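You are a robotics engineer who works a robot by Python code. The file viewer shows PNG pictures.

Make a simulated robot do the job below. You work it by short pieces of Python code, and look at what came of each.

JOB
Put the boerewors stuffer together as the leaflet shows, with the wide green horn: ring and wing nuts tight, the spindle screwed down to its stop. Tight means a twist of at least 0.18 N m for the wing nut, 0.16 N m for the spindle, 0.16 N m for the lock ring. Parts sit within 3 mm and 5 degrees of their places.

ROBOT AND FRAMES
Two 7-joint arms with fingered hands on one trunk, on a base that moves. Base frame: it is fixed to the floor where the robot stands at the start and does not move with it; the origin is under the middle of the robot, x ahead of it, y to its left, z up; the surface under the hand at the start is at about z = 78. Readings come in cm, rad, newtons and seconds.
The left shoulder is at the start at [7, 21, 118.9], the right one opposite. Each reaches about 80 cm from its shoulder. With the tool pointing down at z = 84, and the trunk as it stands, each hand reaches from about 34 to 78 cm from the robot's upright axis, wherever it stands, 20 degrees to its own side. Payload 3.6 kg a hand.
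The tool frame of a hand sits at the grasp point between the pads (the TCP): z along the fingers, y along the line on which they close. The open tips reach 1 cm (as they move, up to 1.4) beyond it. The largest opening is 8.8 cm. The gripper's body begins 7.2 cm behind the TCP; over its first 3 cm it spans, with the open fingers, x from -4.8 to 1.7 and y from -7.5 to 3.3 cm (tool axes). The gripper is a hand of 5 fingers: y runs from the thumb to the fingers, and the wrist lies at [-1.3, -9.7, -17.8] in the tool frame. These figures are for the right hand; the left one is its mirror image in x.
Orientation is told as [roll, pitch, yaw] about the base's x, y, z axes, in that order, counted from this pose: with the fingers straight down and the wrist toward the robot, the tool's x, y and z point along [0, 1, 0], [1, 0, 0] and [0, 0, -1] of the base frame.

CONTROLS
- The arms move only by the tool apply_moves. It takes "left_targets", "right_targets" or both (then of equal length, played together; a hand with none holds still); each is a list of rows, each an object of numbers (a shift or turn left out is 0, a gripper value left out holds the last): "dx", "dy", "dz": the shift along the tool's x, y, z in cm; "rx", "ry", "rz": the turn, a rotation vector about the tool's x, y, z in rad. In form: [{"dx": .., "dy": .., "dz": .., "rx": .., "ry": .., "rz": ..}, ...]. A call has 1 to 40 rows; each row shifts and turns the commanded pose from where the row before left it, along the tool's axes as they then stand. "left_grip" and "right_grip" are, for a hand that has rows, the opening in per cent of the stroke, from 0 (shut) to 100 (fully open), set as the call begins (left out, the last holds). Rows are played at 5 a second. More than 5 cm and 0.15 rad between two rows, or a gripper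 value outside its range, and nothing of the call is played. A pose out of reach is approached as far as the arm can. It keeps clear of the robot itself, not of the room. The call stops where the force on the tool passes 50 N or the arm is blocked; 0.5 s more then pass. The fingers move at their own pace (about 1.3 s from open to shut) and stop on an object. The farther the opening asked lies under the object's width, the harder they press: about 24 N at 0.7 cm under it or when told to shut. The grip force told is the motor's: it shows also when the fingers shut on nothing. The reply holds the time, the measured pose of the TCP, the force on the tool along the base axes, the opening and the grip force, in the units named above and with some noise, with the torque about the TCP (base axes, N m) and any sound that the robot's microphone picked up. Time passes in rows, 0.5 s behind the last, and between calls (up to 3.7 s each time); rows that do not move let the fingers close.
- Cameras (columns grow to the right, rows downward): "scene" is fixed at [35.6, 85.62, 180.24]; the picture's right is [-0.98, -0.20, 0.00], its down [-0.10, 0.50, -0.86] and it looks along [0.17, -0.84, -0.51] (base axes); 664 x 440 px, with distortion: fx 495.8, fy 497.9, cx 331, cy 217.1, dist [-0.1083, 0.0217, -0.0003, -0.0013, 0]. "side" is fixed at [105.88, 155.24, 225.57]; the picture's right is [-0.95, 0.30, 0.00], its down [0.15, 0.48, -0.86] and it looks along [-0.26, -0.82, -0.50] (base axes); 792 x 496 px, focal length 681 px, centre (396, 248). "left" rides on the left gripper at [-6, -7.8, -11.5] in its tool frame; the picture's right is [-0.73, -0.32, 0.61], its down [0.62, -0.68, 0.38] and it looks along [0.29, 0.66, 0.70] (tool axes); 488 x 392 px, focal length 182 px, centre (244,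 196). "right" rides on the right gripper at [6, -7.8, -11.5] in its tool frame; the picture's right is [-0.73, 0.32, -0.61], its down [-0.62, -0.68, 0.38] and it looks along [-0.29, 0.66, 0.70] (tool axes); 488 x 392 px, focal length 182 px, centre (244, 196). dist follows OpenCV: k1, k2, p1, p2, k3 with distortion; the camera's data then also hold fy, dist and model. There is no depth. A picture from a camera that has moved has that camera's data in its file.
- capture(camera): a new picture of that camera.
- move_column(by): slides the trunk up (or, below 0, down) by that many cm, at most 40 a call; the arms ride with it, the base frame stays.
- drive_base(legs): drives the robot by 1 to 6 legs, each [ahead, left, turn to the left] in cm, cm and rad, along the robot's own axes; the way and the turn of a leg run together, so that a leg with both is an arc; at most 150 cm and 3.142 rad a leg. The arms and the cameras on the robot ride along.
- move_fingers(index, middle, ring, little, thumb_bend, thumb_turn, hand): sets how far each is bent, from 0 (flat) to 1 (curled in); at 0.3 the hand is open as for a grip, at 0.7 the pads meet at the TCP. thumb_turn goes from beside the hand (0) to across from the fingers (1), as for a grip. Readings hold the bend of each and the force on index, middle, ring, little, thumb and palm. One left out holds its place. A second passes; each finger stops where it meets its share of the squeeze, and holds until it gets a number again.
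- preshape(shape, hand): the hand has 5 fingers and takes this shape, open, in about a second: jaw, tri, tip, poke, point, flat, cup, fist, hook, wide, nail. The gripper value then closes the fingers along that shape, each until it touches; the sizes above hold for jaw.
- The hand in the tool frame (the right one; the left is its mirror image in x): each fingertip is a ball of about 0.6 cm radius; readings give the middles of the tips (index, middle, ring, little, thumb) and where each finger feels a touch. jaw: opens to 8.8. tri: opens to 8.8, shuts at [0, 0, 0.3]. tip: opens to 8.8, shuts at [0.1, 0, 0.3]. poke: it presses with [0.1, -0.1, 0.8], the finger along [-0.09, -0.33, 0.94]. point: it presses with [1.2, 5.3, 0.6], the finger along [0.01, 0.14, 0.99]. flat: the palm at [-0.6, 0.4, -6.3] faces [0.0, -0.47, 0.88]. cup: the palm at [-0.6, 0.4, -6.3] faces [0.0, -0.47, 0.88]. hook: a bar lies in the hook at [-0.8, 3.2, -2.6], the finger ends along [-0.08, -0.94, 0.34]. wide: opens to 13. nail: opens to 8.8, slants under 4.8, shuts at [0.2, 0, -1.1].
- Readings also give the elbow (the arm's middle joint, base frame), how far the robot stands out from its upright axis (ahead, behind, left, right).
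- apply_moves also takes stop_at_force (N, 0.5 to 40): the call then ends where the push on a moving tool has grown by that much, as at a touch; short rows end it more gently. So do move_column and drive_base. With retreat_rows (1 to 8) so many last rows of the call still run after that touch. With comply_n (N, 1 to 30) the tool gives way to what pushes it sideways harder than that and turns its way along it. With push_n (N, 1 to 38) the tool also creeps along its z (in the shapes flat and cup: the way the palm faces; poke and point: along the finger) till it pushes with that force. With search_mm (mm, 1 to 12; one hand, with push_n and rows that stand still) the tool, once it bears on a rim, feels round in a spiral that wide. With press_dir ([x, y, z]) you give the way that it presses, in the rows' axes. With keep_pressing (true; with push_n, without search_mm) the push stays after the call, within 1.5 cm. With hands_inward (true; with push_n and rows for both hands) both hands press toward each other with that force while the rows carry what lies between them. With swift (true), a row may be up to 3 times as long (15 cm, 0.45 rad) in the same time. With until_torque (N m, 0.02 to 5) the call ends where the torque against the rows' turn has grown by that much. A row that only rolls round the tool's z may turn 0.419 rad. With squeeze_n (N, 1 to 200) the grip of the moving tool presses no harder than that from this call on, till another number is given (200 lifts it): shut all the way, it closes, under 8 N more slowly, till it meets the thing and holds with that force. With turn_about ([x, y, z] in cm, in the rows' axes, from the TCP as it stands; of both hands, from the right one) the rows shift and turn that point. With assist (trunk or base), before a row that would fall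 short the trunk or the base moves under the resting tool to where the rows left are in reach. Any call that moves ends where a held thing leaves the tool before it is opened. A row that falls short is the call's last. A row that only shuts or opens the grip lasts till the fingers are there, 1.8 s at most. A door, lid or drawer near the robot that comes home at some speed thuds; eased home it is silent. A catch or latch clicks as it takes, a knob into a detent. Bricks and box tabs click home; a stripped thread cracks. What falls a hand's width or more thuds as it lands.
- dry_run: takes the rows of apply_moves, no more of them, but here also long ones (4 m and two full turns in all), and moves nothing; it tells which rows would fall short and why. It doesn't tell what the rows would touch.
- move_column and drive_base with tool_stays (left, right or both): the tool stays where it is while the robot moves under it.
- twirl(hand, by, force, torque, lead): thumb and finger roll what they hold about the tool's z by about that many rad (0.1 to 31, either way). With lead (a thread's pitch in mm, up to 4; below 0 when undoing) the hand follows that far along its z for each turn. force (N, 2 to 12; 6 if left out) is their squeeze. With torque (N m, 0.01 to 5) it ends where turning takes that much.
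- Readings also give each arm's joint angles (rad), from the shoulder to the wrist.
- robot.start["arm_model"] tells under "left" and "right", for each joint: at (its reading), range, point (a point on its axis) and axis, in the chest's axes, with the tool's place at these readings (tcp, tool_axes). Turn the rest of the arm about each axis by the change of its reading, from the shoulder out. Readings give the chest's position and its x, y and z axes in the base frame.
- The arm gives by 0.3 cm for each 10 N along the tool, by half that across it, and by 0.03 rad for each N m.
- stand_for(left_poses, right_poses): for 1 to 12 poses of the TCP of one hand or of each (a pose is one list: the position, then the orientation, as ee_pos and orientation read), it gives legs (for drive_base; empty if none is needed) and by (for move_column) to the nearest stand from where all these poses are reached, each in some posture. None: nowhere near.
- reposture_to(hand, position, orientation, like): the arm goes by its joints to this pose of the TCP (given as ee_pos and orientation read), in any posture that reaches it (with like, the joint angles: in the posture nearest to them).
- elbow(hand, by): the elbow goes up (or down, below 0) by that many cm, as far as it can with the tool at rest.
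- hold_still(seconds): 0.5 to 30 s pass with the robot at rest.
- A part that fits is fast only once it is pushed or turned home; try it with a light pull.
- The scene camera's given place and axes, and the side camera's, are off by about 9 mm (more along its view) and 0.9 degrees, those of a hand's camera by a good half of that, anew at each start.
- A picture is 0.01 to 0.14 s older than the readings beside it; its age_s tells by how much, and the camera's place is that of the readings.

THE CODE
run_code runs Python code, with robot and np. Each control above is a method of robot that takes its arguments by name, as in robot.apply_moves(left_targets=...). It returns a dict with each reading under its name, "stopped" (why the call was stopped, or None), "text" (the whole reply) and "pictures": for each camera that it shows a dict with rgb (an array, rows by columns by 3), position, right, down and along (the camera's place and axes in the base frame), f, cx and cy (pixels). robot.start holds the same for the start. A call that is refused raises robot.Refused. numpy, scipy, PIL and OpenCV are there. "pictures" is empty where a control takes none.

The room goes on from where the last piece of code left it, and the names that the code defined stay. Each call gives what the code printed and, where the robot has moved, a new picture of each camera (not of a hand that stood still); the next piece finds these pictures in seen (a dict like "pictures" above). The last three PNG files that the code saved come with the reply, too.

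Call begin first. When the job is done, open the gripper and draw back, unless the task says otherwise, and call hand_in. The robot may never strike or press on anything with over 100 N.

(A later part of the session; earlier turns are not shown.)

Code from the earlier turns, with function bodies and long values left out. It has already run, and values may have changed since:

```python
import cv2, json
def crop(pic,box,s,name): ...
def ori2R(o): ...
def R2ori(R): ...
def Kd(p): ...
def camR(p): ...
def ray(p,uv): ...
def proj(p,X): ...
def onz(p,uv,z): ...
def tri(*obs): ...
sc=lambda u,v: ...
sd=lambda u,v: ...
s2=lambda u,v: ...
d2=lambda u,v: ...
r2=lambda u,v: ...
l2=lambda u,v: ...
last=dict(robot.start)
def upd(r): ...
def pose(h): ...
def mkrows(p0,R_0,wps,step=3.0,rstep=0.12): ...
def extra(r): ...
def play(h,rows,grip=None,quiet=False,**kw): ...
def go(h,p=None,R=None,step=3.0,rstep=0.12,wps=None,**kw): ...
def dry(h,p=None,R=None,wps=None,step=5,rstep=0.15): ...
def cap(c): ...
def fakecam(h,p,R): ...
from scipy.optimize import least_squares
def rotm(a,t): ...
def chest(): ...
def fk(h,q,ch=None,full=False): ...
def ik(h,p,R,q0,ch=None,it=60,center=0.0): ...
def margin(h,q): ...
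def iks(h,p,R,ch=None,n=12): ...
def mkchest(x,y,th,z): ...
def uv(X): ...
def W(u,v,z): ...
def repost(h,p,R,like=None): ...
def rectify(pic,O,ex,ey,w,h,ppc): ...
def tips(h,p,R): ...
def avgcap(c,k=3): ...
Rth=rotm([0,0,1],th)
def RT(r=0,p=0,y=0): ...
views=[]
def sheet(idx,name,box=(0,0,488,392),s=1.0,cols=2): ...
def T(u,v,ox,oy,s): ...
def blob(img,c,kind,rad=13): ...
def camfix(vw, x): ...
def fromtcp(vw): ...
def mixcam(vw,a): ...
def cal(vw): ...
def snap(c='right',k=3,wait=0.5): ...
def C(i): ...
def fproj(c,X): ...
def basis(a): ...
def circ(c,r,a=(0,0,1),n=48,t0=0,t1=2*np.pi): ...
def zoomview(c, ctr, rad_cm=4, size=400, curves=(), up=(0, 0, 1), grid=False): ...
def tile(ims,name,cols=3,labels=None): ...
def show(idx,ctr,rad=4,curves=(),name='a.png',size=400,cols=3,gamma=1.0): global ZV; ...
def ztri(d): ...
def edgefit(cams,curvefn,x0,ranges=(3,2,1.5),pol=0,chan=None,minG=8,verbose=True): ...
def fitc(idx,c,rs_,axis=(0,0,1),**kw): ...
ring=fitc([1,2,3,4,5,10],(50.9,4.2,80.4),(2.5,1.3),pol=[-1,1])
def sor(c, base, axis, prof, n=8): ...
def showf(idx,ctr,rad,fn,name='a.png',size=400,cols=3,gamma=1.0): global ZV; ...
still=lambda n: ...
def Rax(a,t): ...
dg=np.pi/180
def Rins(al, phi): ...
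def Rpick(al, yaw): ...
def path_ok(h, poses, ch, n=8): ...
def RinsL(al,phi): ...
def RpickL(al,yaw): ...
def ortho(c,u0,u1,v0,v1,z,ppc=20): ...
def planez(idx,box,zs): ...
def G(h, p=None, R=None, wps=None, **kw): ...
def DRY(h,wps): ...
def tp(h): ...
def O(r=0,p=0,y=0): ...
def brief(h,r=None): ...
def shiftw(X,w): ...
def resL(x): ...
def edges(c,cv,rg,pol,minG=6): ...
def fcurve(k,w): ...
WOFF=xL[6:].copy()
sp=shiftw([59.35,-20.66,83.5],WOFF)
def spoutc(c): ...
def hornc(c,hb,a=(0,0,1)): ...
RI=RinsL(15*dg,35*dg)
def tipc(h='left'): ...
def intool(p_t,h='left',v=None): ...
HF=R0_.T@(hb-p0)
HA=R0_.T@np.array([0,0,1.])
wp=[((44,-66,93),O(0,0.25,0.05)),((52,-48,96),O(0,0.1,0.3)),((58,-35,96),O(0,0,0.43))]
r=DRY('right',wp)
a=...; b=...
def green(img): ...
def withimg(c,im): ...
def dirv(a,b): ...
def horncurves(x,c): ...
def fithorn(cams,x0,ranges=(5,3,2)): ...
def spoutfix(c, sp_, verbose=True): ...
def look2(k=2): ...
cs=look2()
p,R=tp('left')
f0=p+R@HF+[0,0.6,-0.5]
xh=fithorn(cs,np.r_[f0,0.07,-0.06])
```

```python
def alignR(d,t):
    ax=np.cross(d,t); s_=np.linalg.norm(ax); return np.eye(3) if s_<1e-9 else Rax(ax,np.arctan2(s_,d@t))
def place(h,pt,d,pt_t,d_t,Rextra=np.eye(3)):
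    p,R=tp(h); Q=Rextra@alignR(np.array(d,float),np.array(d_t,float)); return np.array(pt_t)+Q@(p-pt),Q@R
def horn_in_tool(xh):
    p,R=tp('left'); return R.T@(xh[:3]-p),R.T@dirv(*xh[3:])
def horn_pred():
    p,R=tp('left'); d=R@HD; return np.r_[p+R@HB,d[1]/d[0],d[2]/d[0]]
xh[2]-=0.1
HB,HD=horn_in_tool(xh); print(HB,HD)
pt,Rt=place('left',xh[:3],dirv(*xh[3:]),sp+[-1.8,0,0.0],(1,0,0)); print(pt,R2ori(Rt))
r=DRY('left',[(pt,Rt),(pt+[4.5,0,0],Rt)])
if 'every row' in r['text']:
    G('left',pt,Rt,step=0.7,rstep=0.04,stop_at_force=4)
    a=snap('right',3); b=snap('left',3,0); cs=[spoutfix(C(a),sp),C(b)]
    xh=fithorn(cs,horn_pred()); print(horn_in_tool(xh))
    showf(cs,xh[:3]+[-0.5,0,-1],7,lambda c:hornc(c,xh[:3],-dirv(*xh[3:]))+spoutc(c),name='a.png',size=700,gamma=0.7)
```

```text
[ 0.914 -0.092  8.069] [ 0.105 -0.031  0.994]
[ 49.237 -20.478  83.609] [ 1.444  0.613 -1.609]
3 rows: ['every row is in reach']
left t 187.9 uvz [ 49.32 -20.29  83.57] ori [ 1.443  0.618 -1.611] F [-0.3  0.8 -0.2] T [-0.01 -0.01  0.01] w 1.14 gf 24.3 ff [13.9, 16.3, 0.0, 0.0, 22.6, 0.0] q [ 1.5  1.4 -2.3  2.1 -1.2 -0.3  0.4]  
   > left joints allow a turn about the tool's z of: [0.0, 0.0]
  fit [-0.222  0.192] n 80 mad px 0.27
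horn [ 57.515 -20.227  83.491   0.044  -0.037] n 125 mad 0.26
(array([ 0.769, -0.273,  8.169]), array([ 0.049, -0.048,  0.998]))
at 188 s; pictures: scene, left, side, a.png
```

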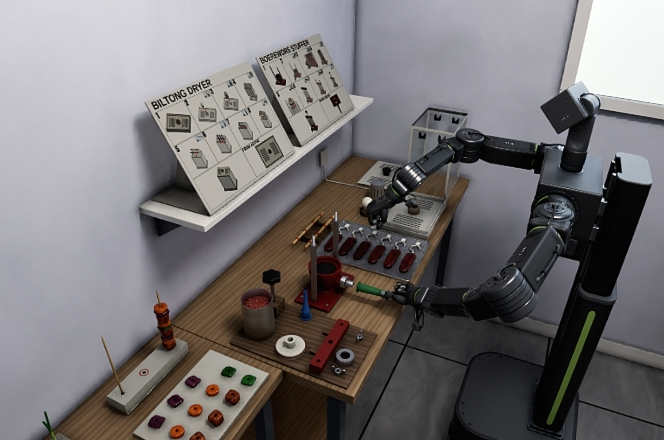

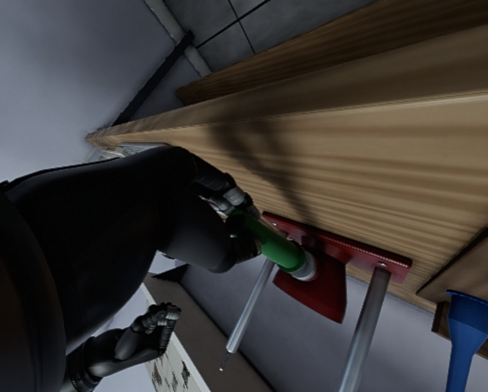

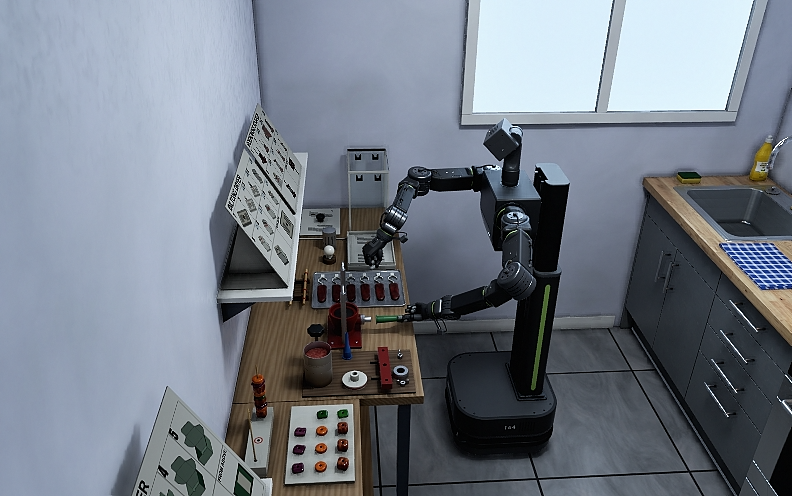

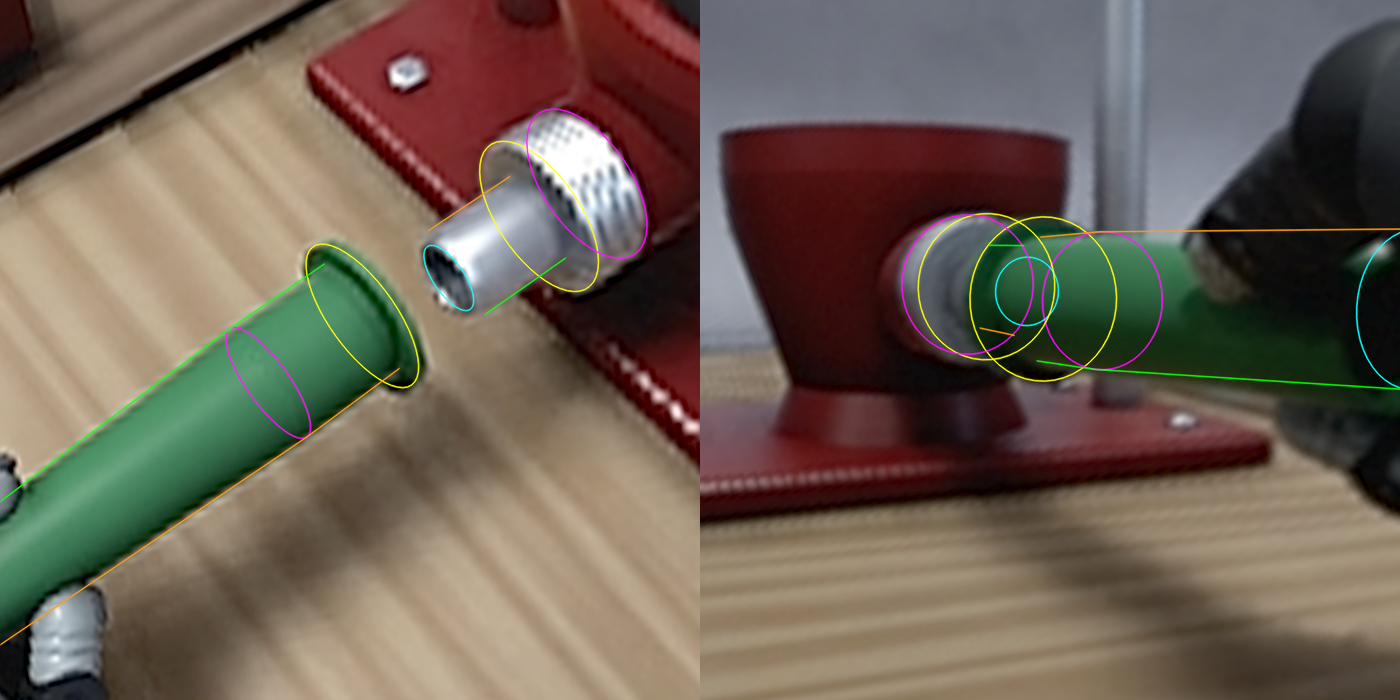

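```python
def horn_meas():
    global xh,HB,HD,cs
    a=snap('right',2); b=snap('left',2,0); cs=[spoutfix(C(a),sp,False),C(b)]
    xh=fithorn(cs,horn_pred()); HB,HD=horn_in_tool(xh)
    g=HB-np.array([0.05,0.05,0.3]); HD=HD+g/np.linalg.norm(g); HD/=np.linalg.norm(HD); print('tool',HB,HD)
HB,HD=horn_in_tool(xh); g=HB-np.array([0.05,0.05,0.3]); HD=HD+g/np.linalg.norm(g); HD/=np.linalg.norm(HD)
tgt=sp+[0,0,-0.03]
for gap in (1.0,0.5):
    x=horn_pred(); pt,Rt=place('left',x[:3],dirv(*x[3:]),tgt+[-gap,0,0],(1,0,0))
    G('left',pt,Rt,step=0.5,rstep=0.03,quiet=True); horn_meas()
err=xh[1:3]-tgt[1:3]; print('err',err)
showf(cs,xh[:3]+[-0.5,0,-1],5,lambda c:hornc(c,xh[:3],-dirv(*xh[3:]))+spoutc(c),name='a.png',size=600,gamma=0.7)
if np.abs(err).max()<0.3:
    p,R=tp('left'); p1=p-np.r_[0,err]
    G('left',wps=[(p1+[0.2,0,0],None),(p1+[2.0,0,0],None)],step=0.2,stop_at_force=3)
    horn_meas()
    showf(cs,xh[:3]+[-0.5,0,-1],5,lambda c:hornc(c,xh[:3],-dirv(*xh[3:]))+spoutc(c),name='b.png',size=600,gamma=0.7)
```

```text
horn [ 58.032 -20.699  83.322  -0.003  -0.019] n 125 mad 0.28
tool [ 0.627 -0.282  8.24 ] [ 0.064 -0.036  0.997]
horn [ 58.765 -20.273  83.46    0.057  -0.023] n 124 mad 0.32
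tool [ 0.318 -0.429  8.331] [ 0.022 -0.066  0.998]
err [ 0.372 -0.08 ]
at 192 s; pictures: scene, left, side, a.png
```

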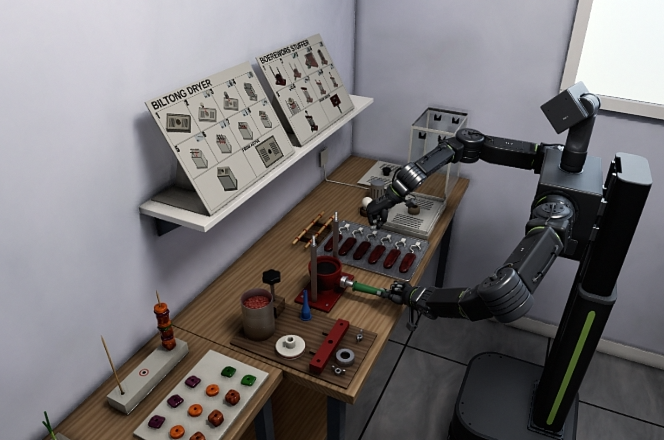

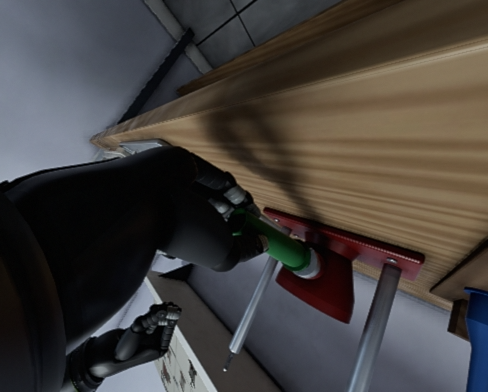

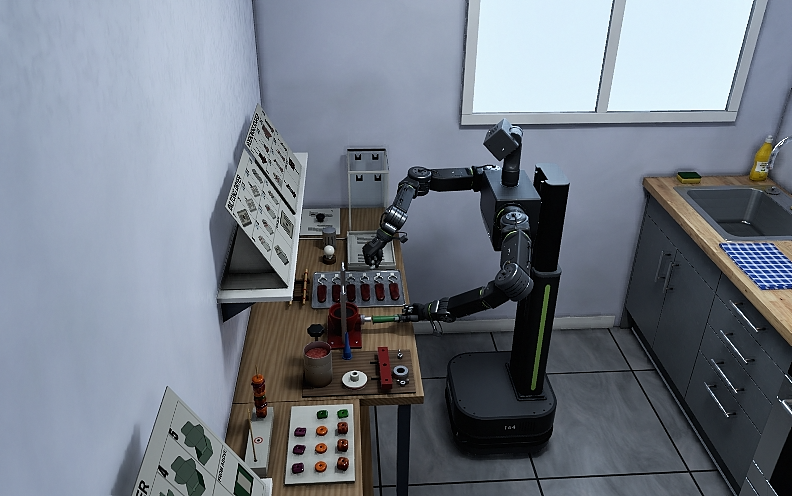

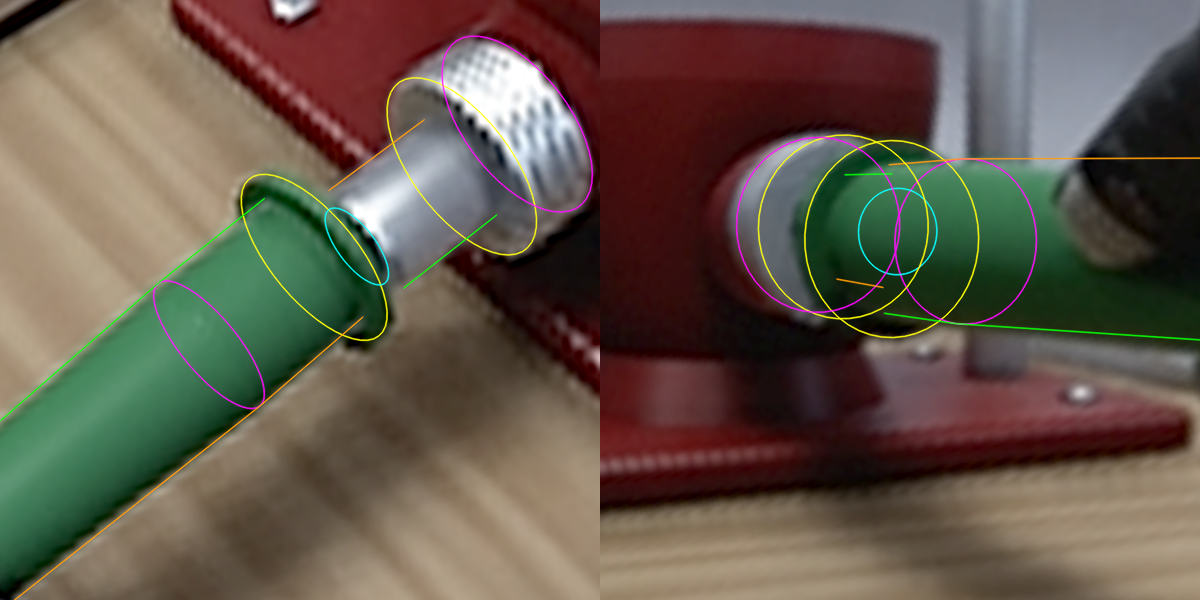

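```python
Ls=[i for i in range(21,len(views)) if views[i]['h']=='left']
ims=[]
for i in Ls:
    im=views[i]['rgb'][195:285,225:325]; im=cv2.resize((255*(im/255.)**0.6).astype('u1'),None,fx=3.5,fy=3.5,interpolation=cv2.INTER_CUBIC)
    for x in range(0,350,35): cv2.line(im,(x,0),(x,314),(255,255,255) if x%175==0 else (90,90,90),1)
    for y in range(0,315,35): cv2.line(im,(0,y),(349,y),(255,255,255) if y%175==0 else (90,90,90),1)
    ims.append(im); print(i,Rth.T@views[i]['tp'],views[i]['tips'][[0,1,4]].ravel())
tile(ims,'a.png',4,Ls)
```

```text
21 [61.43  -5.331 87.06 ] [-0.69  1.26  0.31  0.77  1.35  0.31 -0.01 -1.18  0.31]
22 [61.467 -5.487 98.03 ] [-0.69  1.26  0.31  0.73  1.35  0.35  0.14 -1.19  0.29]
23 [ 47.068 -20.68   91.77 ] [-0.69  1.26  0.31  0.7   1.22  0.2   0.02 -1.16  0.29]
25 [ 47.114 -20.7    91.81 ] [-0.69  1.26  0.31  0.7   1.22  0.2   0.02 -1.16  0.29]
27 [ 47.2   -20.546  91.8  ] [-0.69  1.26  0.31  0.86  1.28  0.25  0.02 -1.16  0.29]
29 [ 47.442 -21.3    86.03 ] [-0.91  1.19  0.29  0.86  1.28  0.25 -0.11 -1.06  0.2 ]
31 [ 49.306 -20.28   83.56 ] [-0.71  1.03  0.34  0.48  1.5   0.28  0.38 -1.12  0.19]
33 [ 49.763 -20.603  83.32 ] [-0.73  1.23  0.3   0.34  1.45  0.32 -0.2  -1.17  0.32]
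35 [ 50.42  -20.467  83.57 ] [-0.76  1.34  0.24  0.67  1.34  0.23 -0.25 -1.18  0.28]
at 192 s; pictures: a.png
```

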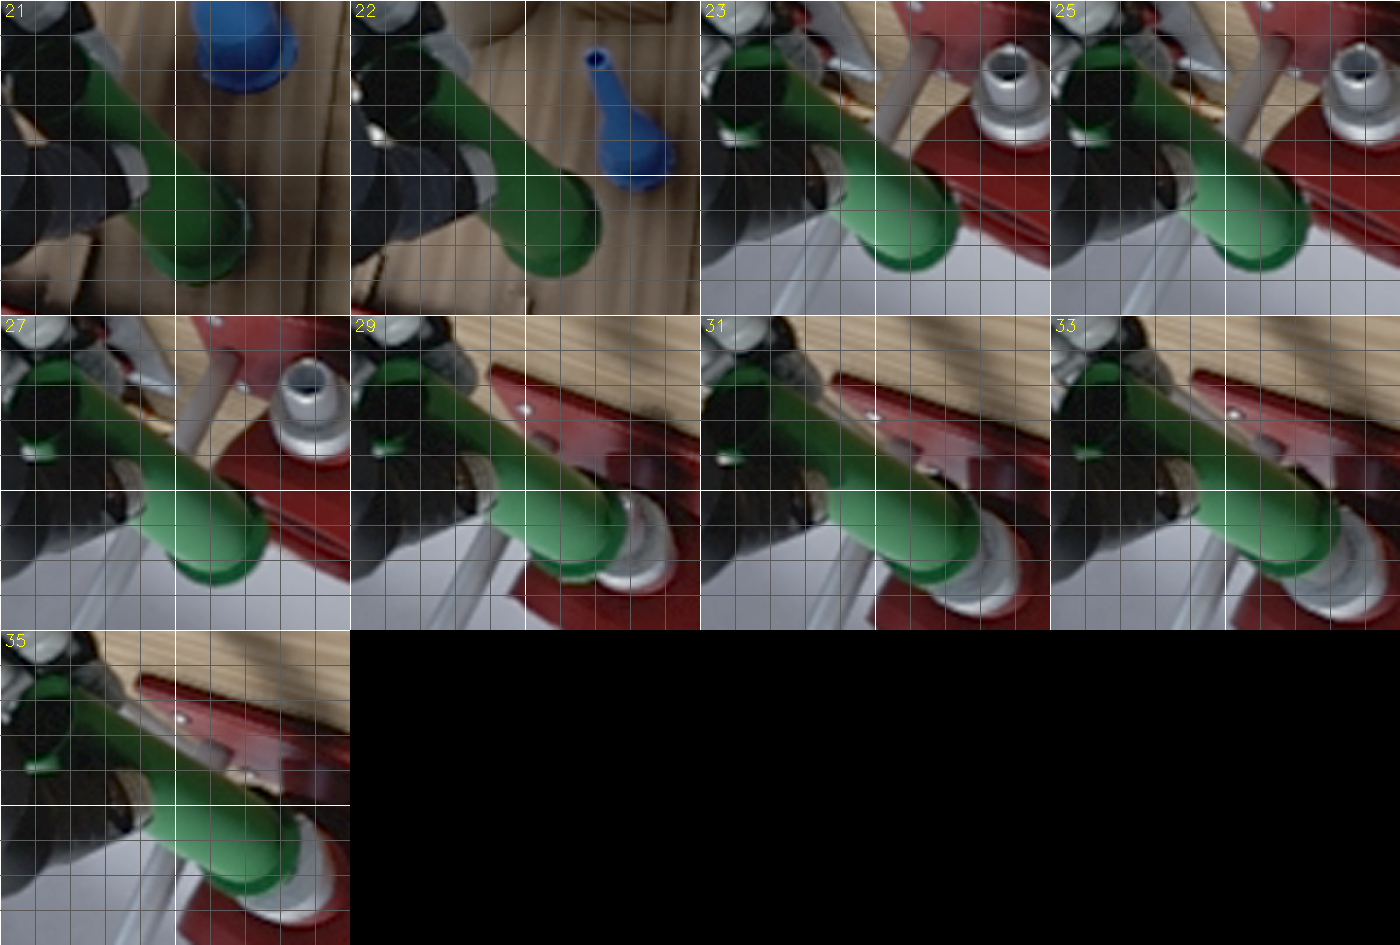

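```python
play('left',still(3),grip=0,squeeze_n=11)
horn_meas()
for k in range(3):
    x=horn_pred(); pt,Rt=place('left',x[:3],dirv(*x[3:]),tgt+[-0.4,0,0],(1,0,0))
    G('left',pt,Rt,step=0.5,rstep=0.03,quiet=True); horn_meas()
    err=xh[1:3]-tgt[1:3]; print('err',err)
    if np.abs(err).max()<0.17: break
showf(cs,xh[:3]+[-0.5,0,-1],5,lambda c:hornc(c,xh[:3],-dirv(*xh[3:]))+spoutc(c),name='a.png',size=600,gamma=0.7)
if np.abs(err).max()<0.25:
    p,R=tp('left'); p1=p-np.r_[0,err]
    G('left',wps=[(p1+[0.2,0,0],None),(p1+[2.0,0,0],None)],step=0.2,stop_at_force=3)
    horn_meas()
    showf(cs,xh[:3]+[-0.5,0,-1],5,lambda c:hornc(c,xh[:3],-dirv(*xh[3:]))+spoutc(c),name='b.png',size=600,gamma=0.7)
```

```text
left t 192.4 uvz [ 50.42 -20.47  83.56] ori [ 1.48   0.617 -1.62 ] F [ 0.5  0.  -0.6] T [ 0.   -0.02 -0.05] w 1.24 gf 11.3 ff [6.2, 6.4, 0.0, 0.1, 10.9, 0.0] q [ 1.4  1.4 -2.2  2.  -1.4 -0.3  0.6]  
   > left joints allow a turn about the tool's z of: [0.0, 0.0]
horn [ 58.796 -20.448  83.361   0.032  -0.045] n 125 mad 0.41
tool [ 0.348 -0.236  8.368] [ 0.022 -0.038  0.999]
horn [ 58.673 -20.718  83.746   0.007  -0.004] n 126 mad 0.36
tool [ 0.412 -0.271  8.371] [ 0.03  -0.039  0.999]
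err [-0.072  0.205]
horn [ 58.738 -20.631  83.63    0.016  -0.009] n 126 mad 0.44
tool [ 0.426 -0.253  8.407] [ 0.033 -0.041  0.999]
err [0.014 0.089]
left t 198.5 uvz [ 52.44 -20.58  83.28] ori [ 1.511  0.617 -1.616] F [0.1 0.  0.4] T [ 0.01 -0.01 -0.01] w 1.24 gf 11.3 ff [6.2, 6.6, 0.1, 0.1, 11.1, 0.0] q [ 1.4  1.4 -2.1  1.9 -1.5 -0.3  0.7]  
   > left joints allow a turn about the tool's z of: [0.0, 0.0]
horn [ 60.714 -20.661  83.696  -0.001   0.032] n 119 mad 0.32
tool [ 0.671 -0.486  8.242] [ 0.069 -0.061  0.996]
at 199 s; pictures: scene, left, side, a.png, b.png
```

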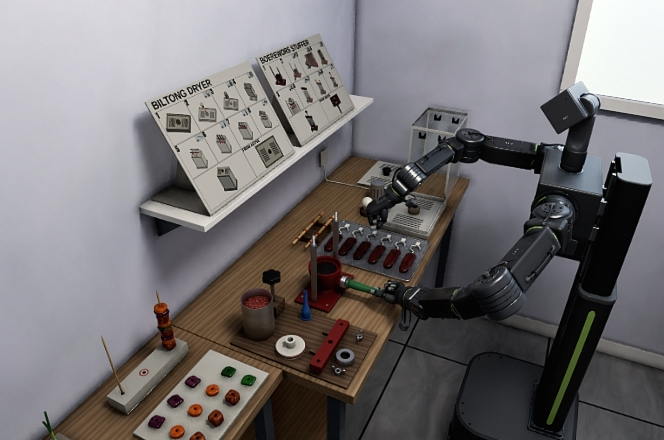

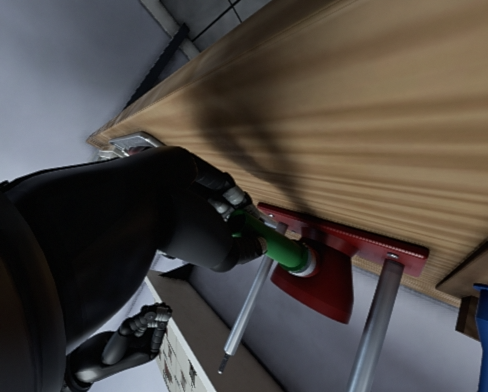

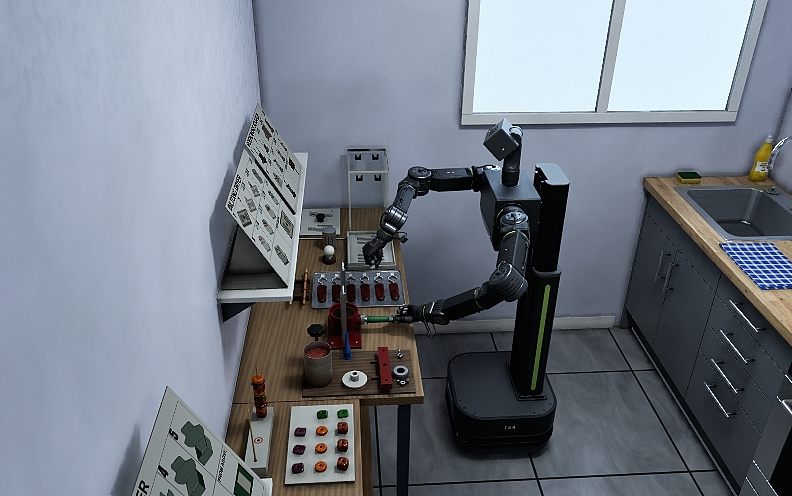

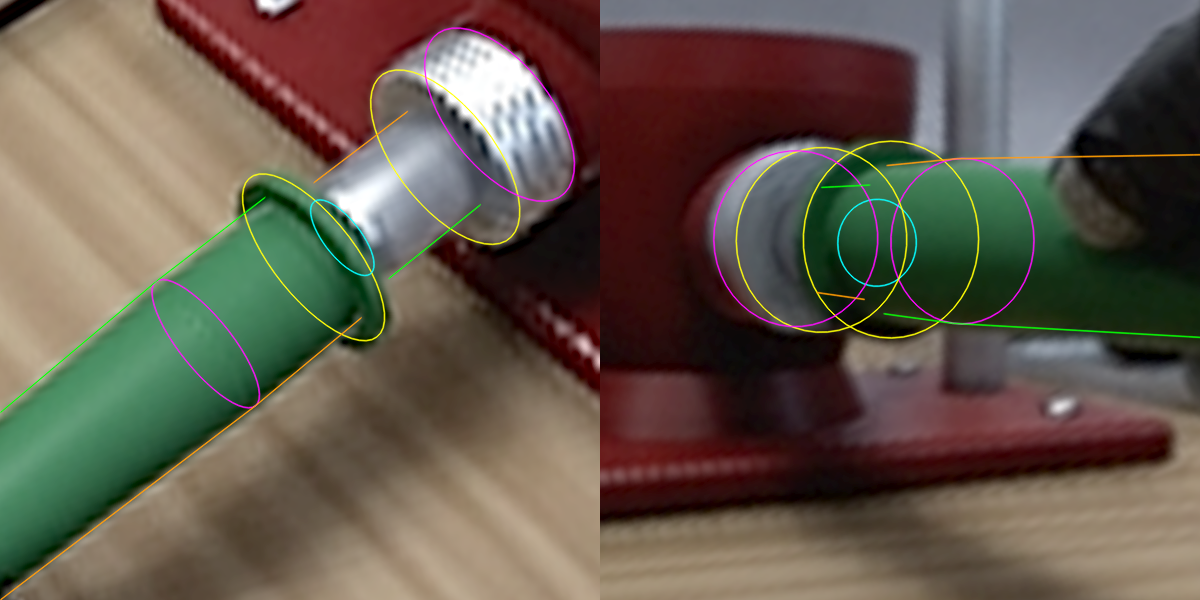

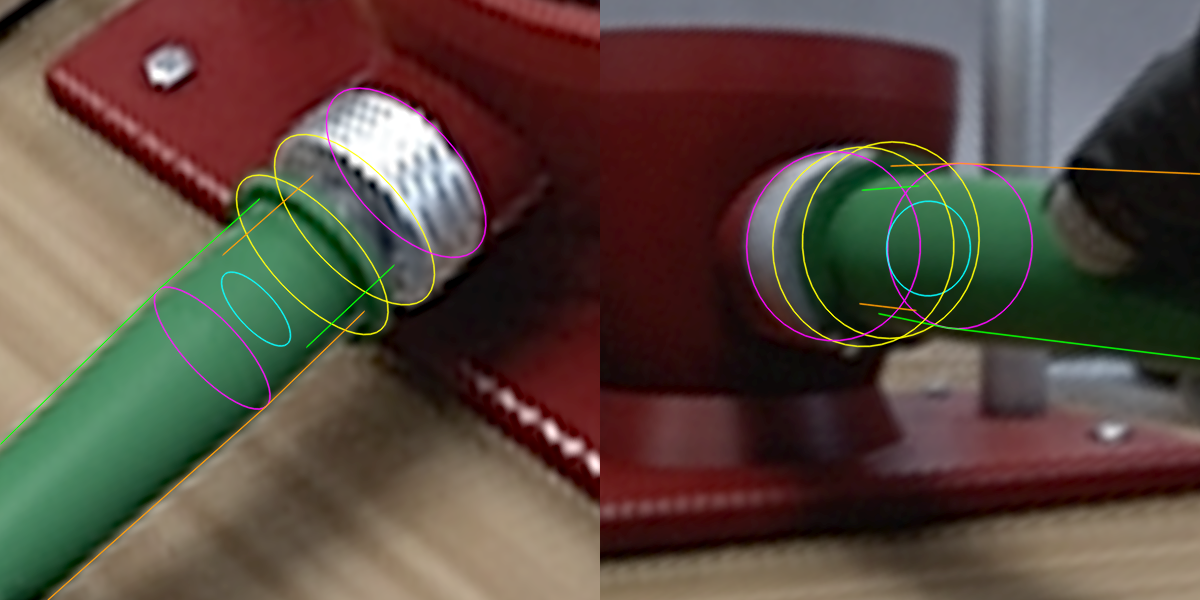

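```python
p,R=tp('left')
r=G('left',wps=[(p+[0.3,0,0.15],None),(p+[1.5,0,0.15],None)],step=0.12,stop_at_force=5)
horn_meas(); brief('left')
showf(cs,xh[:3]+[-0.5,0,-1],5,lambda c:hornc(c,xh[:3],-dirv(*xh[3:]))[:1]+spoutc(c)[2:3],name='b.png',size=600,gamma=0.7)
```

```text
left t 201.8 uvz [ 53.29 -20.54  83.47] ori [ 1.509  0.617 -1.618] F [-1.9 -1.1  0.6] T [-0.04  0.   -0.03] w 1.3 gf 11.0 ff [6.5, 6.4, 0.0, 0.0, 11.4, 0.0] q [ 1.4  1.3 -2.1  1.9 -1.5 -0.3  0.7] STOP stopped in row 11 (left hand): the force on the tool changed by as much as was asked; the commanded pose now lies on the row's line, as far along as the tool got
   > left joints allow a turn about the tool's z of: [0.0, 0.0]
   > stopped in row 11 (left hand): the force on the tool changed by as much as was asked; the commanded pose now lies on the row's line, as far along as the tool got
horn [ 61.49  -20.69   83.714  -0.008   0.011] n 123 mad 0.37
tool [ 0.567 -0.319  8.183] [ 0.057 -0.042  0.997]
left t 202.3 uvz [ 53.29 -20.54  83.48] ori [ 1.509  0.617 -1.616] F [-2.6 -0.3  0.6] T [-0.01 -0.01 -0.02] w 1.3 gf 11.3 ff [6.3, 6.4, 0.0, 0.1, 11.4, 0.0] q [ 1.4  1.3 -2.1  1.9 -1.5 -0.3  0.7]
at 202 s; pictures: scene, left, side, b.png
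```

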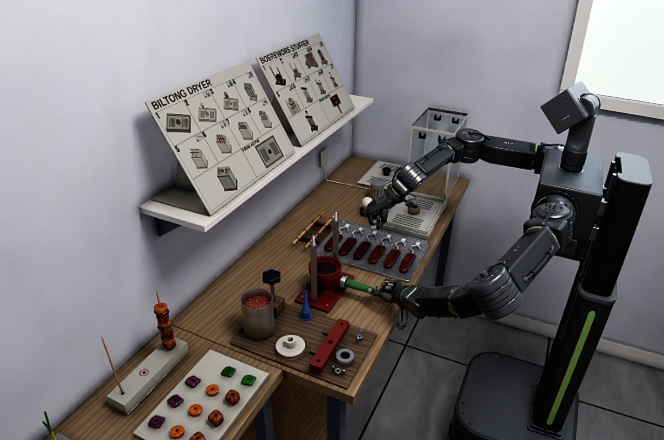

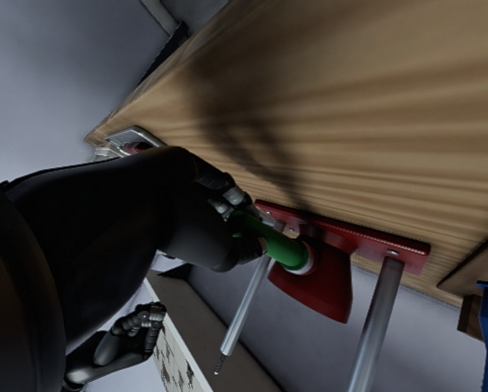

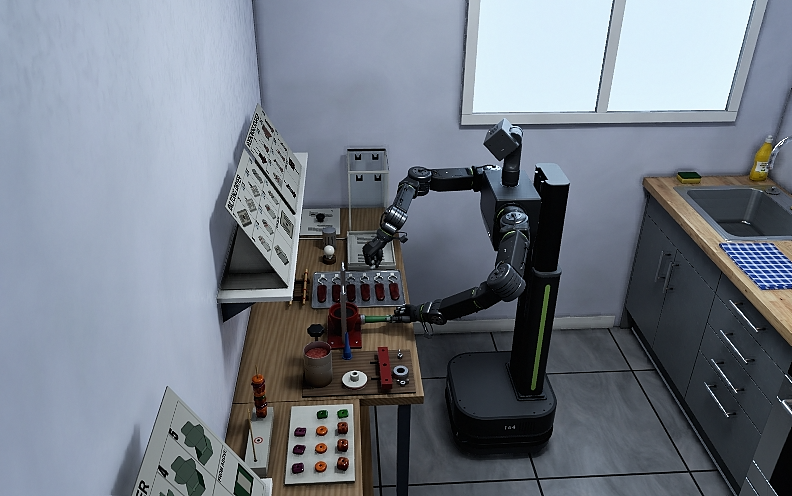

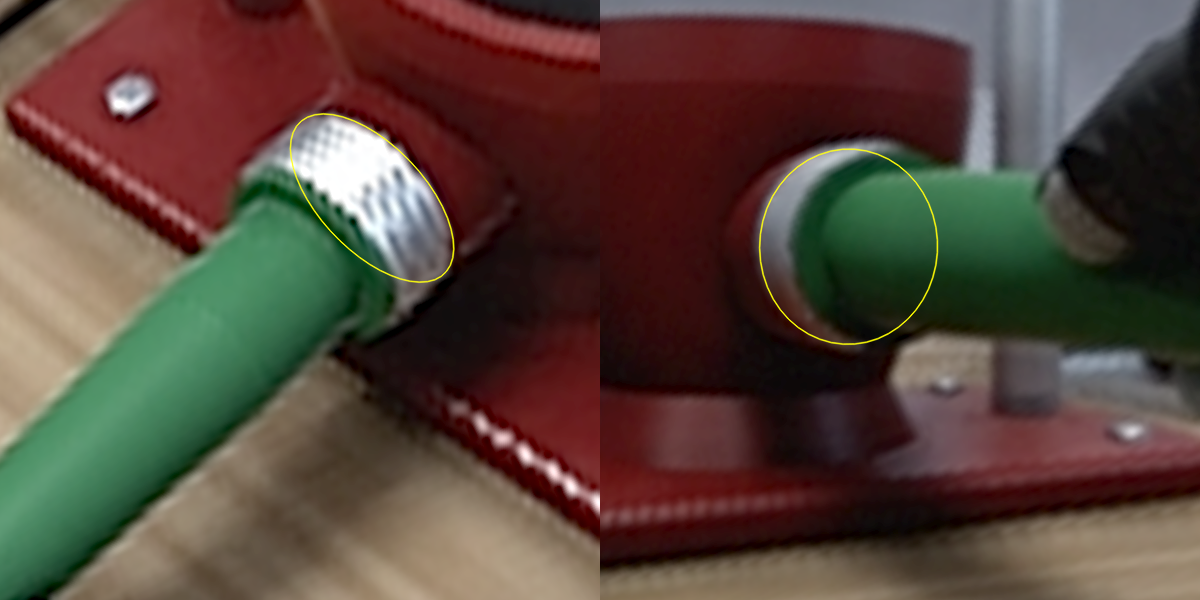

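```python
play('left',still(4),grip=36)
p,R=tp('left')
G('left',p+[-5,0,0.3],None,step=0.7,stop_at_force=4)
G('left',p+[-7,0,8],None,step=1.5)
a=snap('right',3); b=snap('left',3,0); cs=[spoutfix(C(a),sp,False),C(b)]
xh=fithorn(cs,[61.5,-20.65,83.55,0,0.03])
showf(cs,xh[:3]+[-4,0,0],7,lambda c:hornc(c,xh[:3],-dirv(*xh[3:]))[:1]+spoutc(c)[2:3],name='b.png',size=600,gamma=0.7)
```

```text
left t 204.0 uvz [ 53.48 -20.48  83.43] ori [ 1.509  0.617 -1.616] F [-0.5 -0.8 -0.3] T [0.03 0.01 0.01] w 3.16 gf 0.0 ff [0.0, 0.1, 0.0, 0.0, 0.0, 0.0] q [ 1.4  1.3 -2.1  1.9 -1.5 -0.3  0.7]  
   > left joints allow a turn about the tool's z of: [0.0, 0.0]
left t 206.5 uvz [ 48.28 -20.55  83.73] ori [ 1.509  0.617 -1.616] F [-0.2  0.3  0.2] T [0.01 0.01 0.04] w 3.16 gf 0.1 ff [0.0, 0.0, 0.0, 0.1, 0.1, 0.1] q [ 1.3  1.5 -2.1  2.1 -1.4 -0.3  0.6]  
   > left joints allow a turn about the tool's z of: [0.0, 0.0]
left t 208.3 uvz [ 46.55 -20.54  91.43] ori [ 1.509  0.617 -1.618] F [-0.2  0.3  0.5] T [ 0.   -0.01 -0.01] w 3.16 gf 0.0 ff [0.0, 0.0, 0.1, 0.1, 0.0, 0.0] q [ 1.4  1.7 -2.   2.3 -0.9 -0.1  0.1]  
   > left joints allow a turn about the tool's z of: [0.0, 0.0]
horn [ 61.538 -20.635  83.606   0.002   0.009] n 138 mad 0.24
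at 209 s; pictures: scene, left, side, b.png
```

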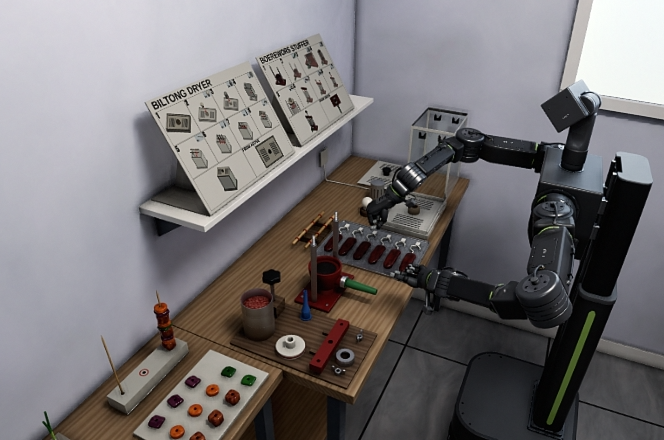

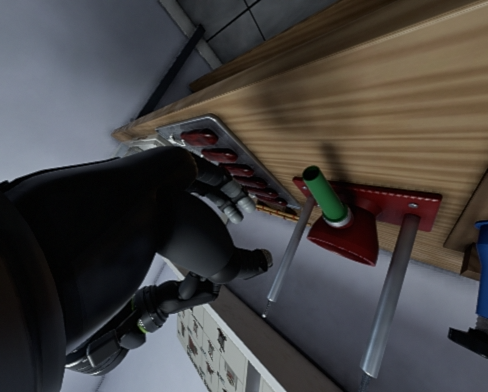

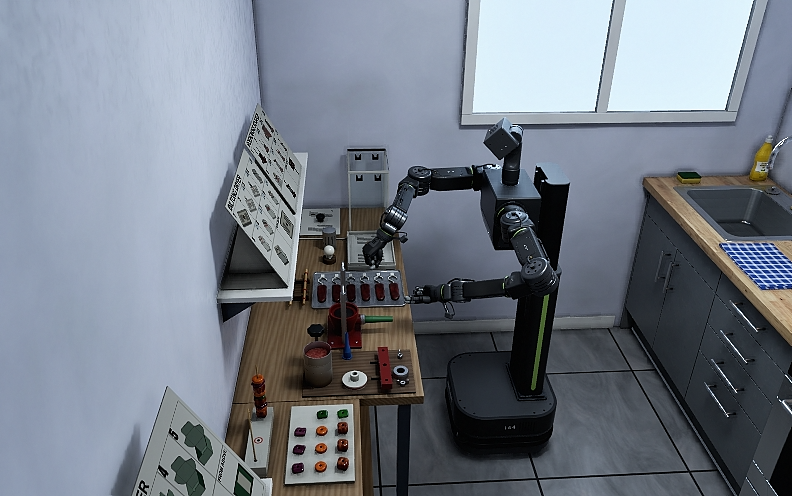

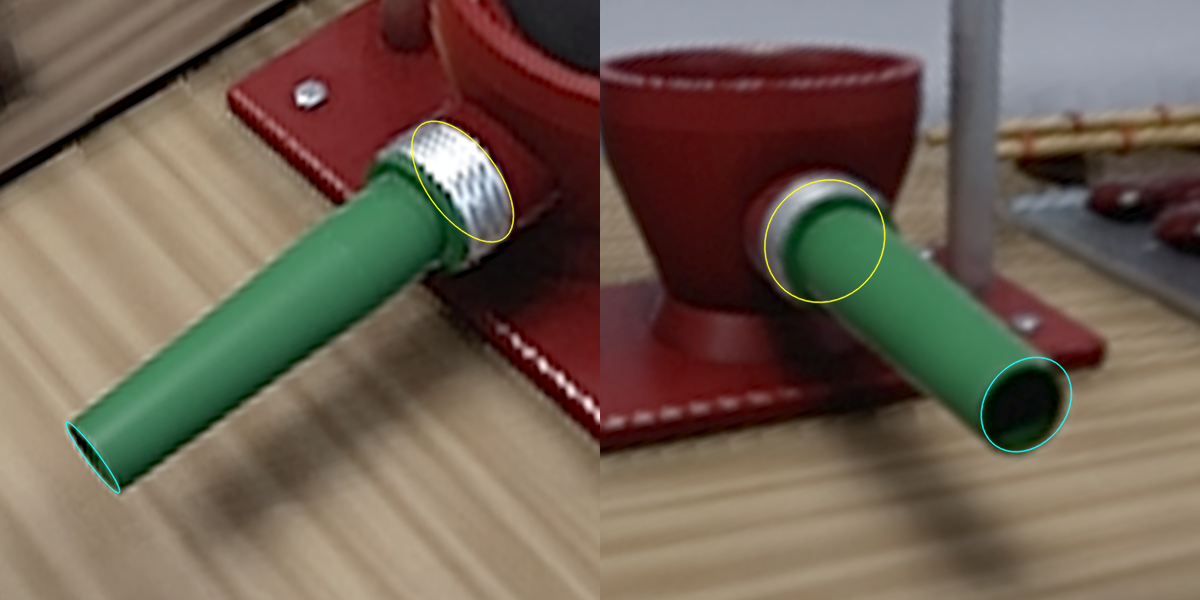

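```python
RR=RpickL(32*dg,88*dg)
rc=shiftw(ring[:3],WOFF); print(rc)
def ringTCP(rc): return rc+[0,-0.08,-0.78]-RR@np.array([0.0,0,0.3])
TRg=ringTCP(rc); print(TRg)
wp=[((49,-16,98),RinsL(55*dg,55*dg)),((52,-6,98),RpickL(25*dg,30*dg)),(TRg+[0,0,7],RR)]
r=DRY('left',wp+[(TRg,RR)])
if 'every row' in r['text']:
    G('left',wps=wp,grip=63,rstep=0.13)
    i=snap('left',3)
    G('left',TRg+[0,0,3.5],RR,step=1.2)
    j=snap('left',3)
    rf=edgefit([C(i),C(j)],lambda x,cm:[circ([x[0],x[1],rc[2]],r_) for r_ in (2.406,1.325)],rc[:2],pol=[-1,1])
    print(last['left_fingertips'])
    showf([i,j],rc+[0,0,1],6,lambda c:[circ(rc,2.4),circ(rc,1.325)]+tipc(),name='a.png',size=600,gamma=0.7)
```

```text
[50.722  4.303 80.808]
[50.564  4.228 80.283]
35 rows: ['every row is in reach']
left t 218.1 uvz [50.6   4.43 87.18] ori [-0.563  0.002  1.531] F [-0.4 -0.3 -0.1] T [-0.    0.05  0.  ] w 5.57 gf 0.0 ff [0.0, 0.0, 0.0, 0.1, 0.1, 0.1] q [ 1.6  1.5 -2.   1.8  0.6 -1.1  2.4]  
   > left joints allow a turn about the tool's z of: [1.222, -0.349]
left t 219.6 uvz [50.47  4.02 83.87] ori [-0.558 -0.003  1.54 ] F [-0.2 -0.1 -0.1] T [-0.01 -0.01  0.03] w 5.57 gf 0.0 ff [0.0, 0.0, 0.0, 0.0, 0.0, 0.0] q [ 1.6  1.5 -2.   1.8  0.5 -1.   2.5]  
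   > left joints allow a turn about the tool's z of: [1.222, -1.396]
  fit [50.637  4.254] n 123 mad px 0.25
[[-0.76, 3.4, 0.35], [0.79, 3.3, 0.31], [2.09, -0.63, -4.77], [3.08, -0.68, -5.17], [-0.03, -3.47, 0.26]]
at 220 s; pictures: scene, left, side, a.png
```

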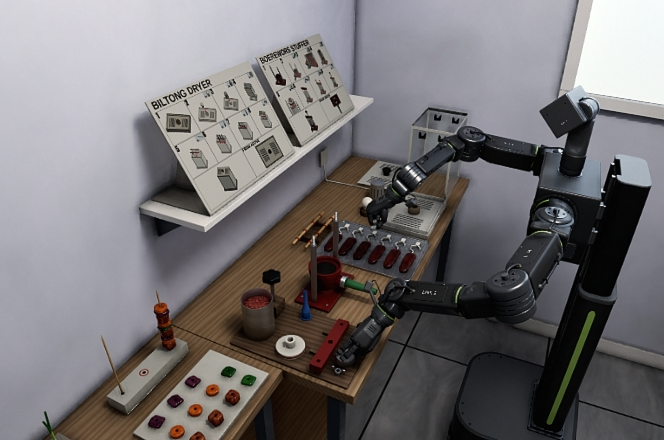

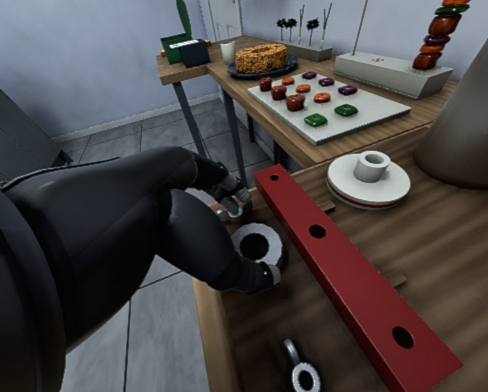

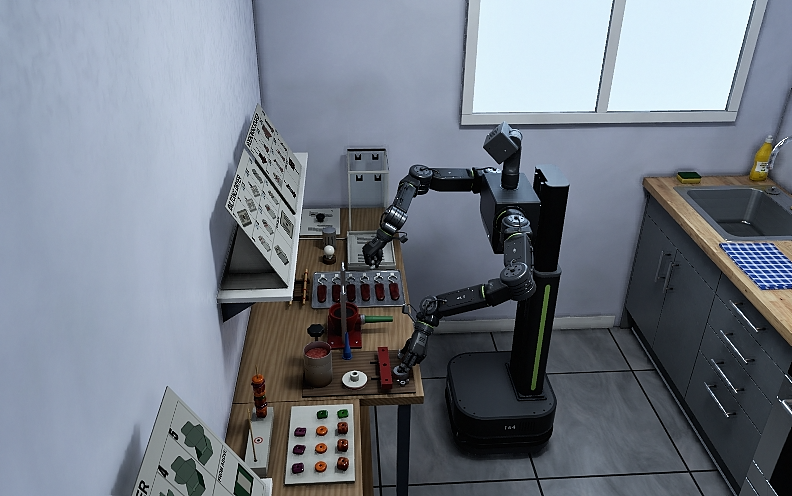

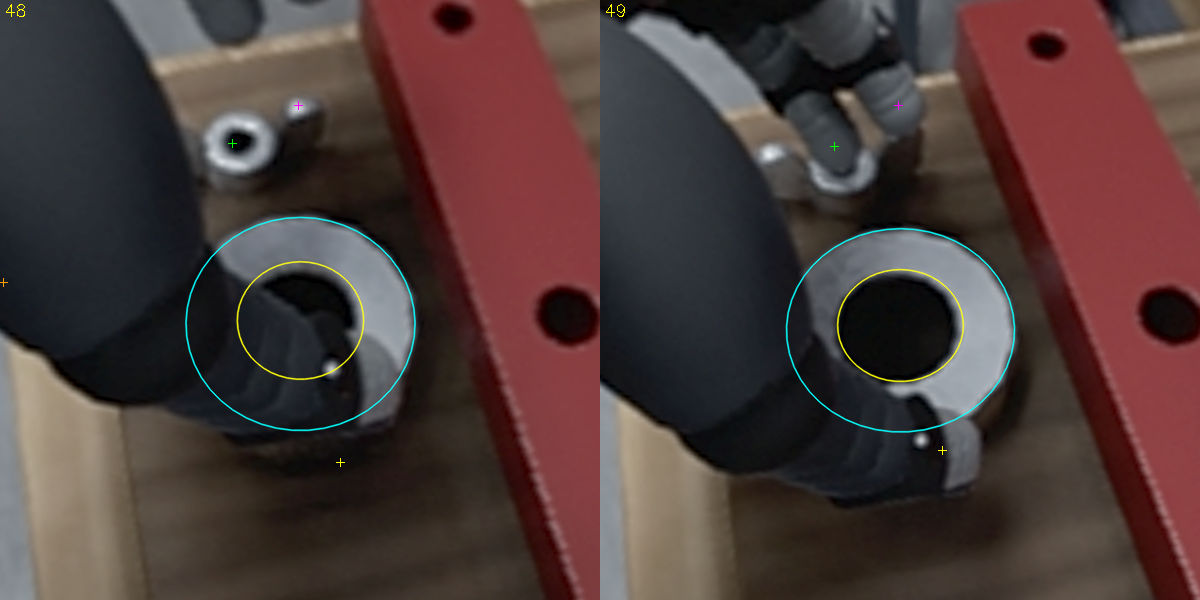

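```python
rc[:2]=rf; TRg=ringTCP(rc)+[0,0.03,0]
G('left',TRg+[0,0,1.6],RR,step=0.6,stop_at_force=2.5)
G('left',TRg,RR,step=0.25,stop_at_force=2.5)
j=snap('left',3); brief('left'); print(last['left_fingertips'],last.get('left_touch'))
showf([j],rc+[0,0,1],6,lambda c:[circ(rc,2.4),circ(rc,1.325)]+tipc(),name='a.png',size=700,gamma=0.6)
```

```text
left t 221.4 uvz [50.43  4.41 81.98] ori [-0.557 -0.003  1.532] F [ 1.2 -0.1  0.3] T [ 0.   -0.02  0.02] w 5.57 gf 0.0 ff [0.0, 0.0, 0.0, 0.1, 0.0, 0.0] q [ 1.5  1.4 -2.1  1.7  0.5 -1.   2.6]  
   > left joints allow a turn about the tool's z of: [1.222, -1.571]
left t 223.4 uvz [50.72  4.07 80.29] ori [-0.561  0.004  1.542] F [-0.8 -0.5  2.1] T [0.1  0.02 0.  ] w 5.6 gf 0.0 ff [0.1, 1.9, 0.0, 0.1, 0.0, 0.1] q [ 1.5  1.4 -2.1  1.7  0.5 -1.   2.6]  
   > left joints allow a turn about the tool's z of: [1.222, -2.094]
left t 223.9 uvz [50.69  4.09 80.3 ] ori [-0.561  0.004  1.542] F [-1.3 -0.5  2.2] T [0.05 0.04 0.03] w 5.6 gf 0.0 ff [0.0, 2.7, 0.0, 0.0, 0.0, 0.0] q [ 1.5  1.4 -2.1  1.7  0.5 -1.   2.6]  
[[-0.76, 3.4, 0.35], [0.7, 3.3, 0.41], [2.09, -0.63, -4.77], [3.08, -0.68, -5.17], [0.12, -3.46, 0.23]] [None, [1.0, 3.3, 1.01], None, None, None]
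at 224 s; pictures: scene, left, side, a.png
```

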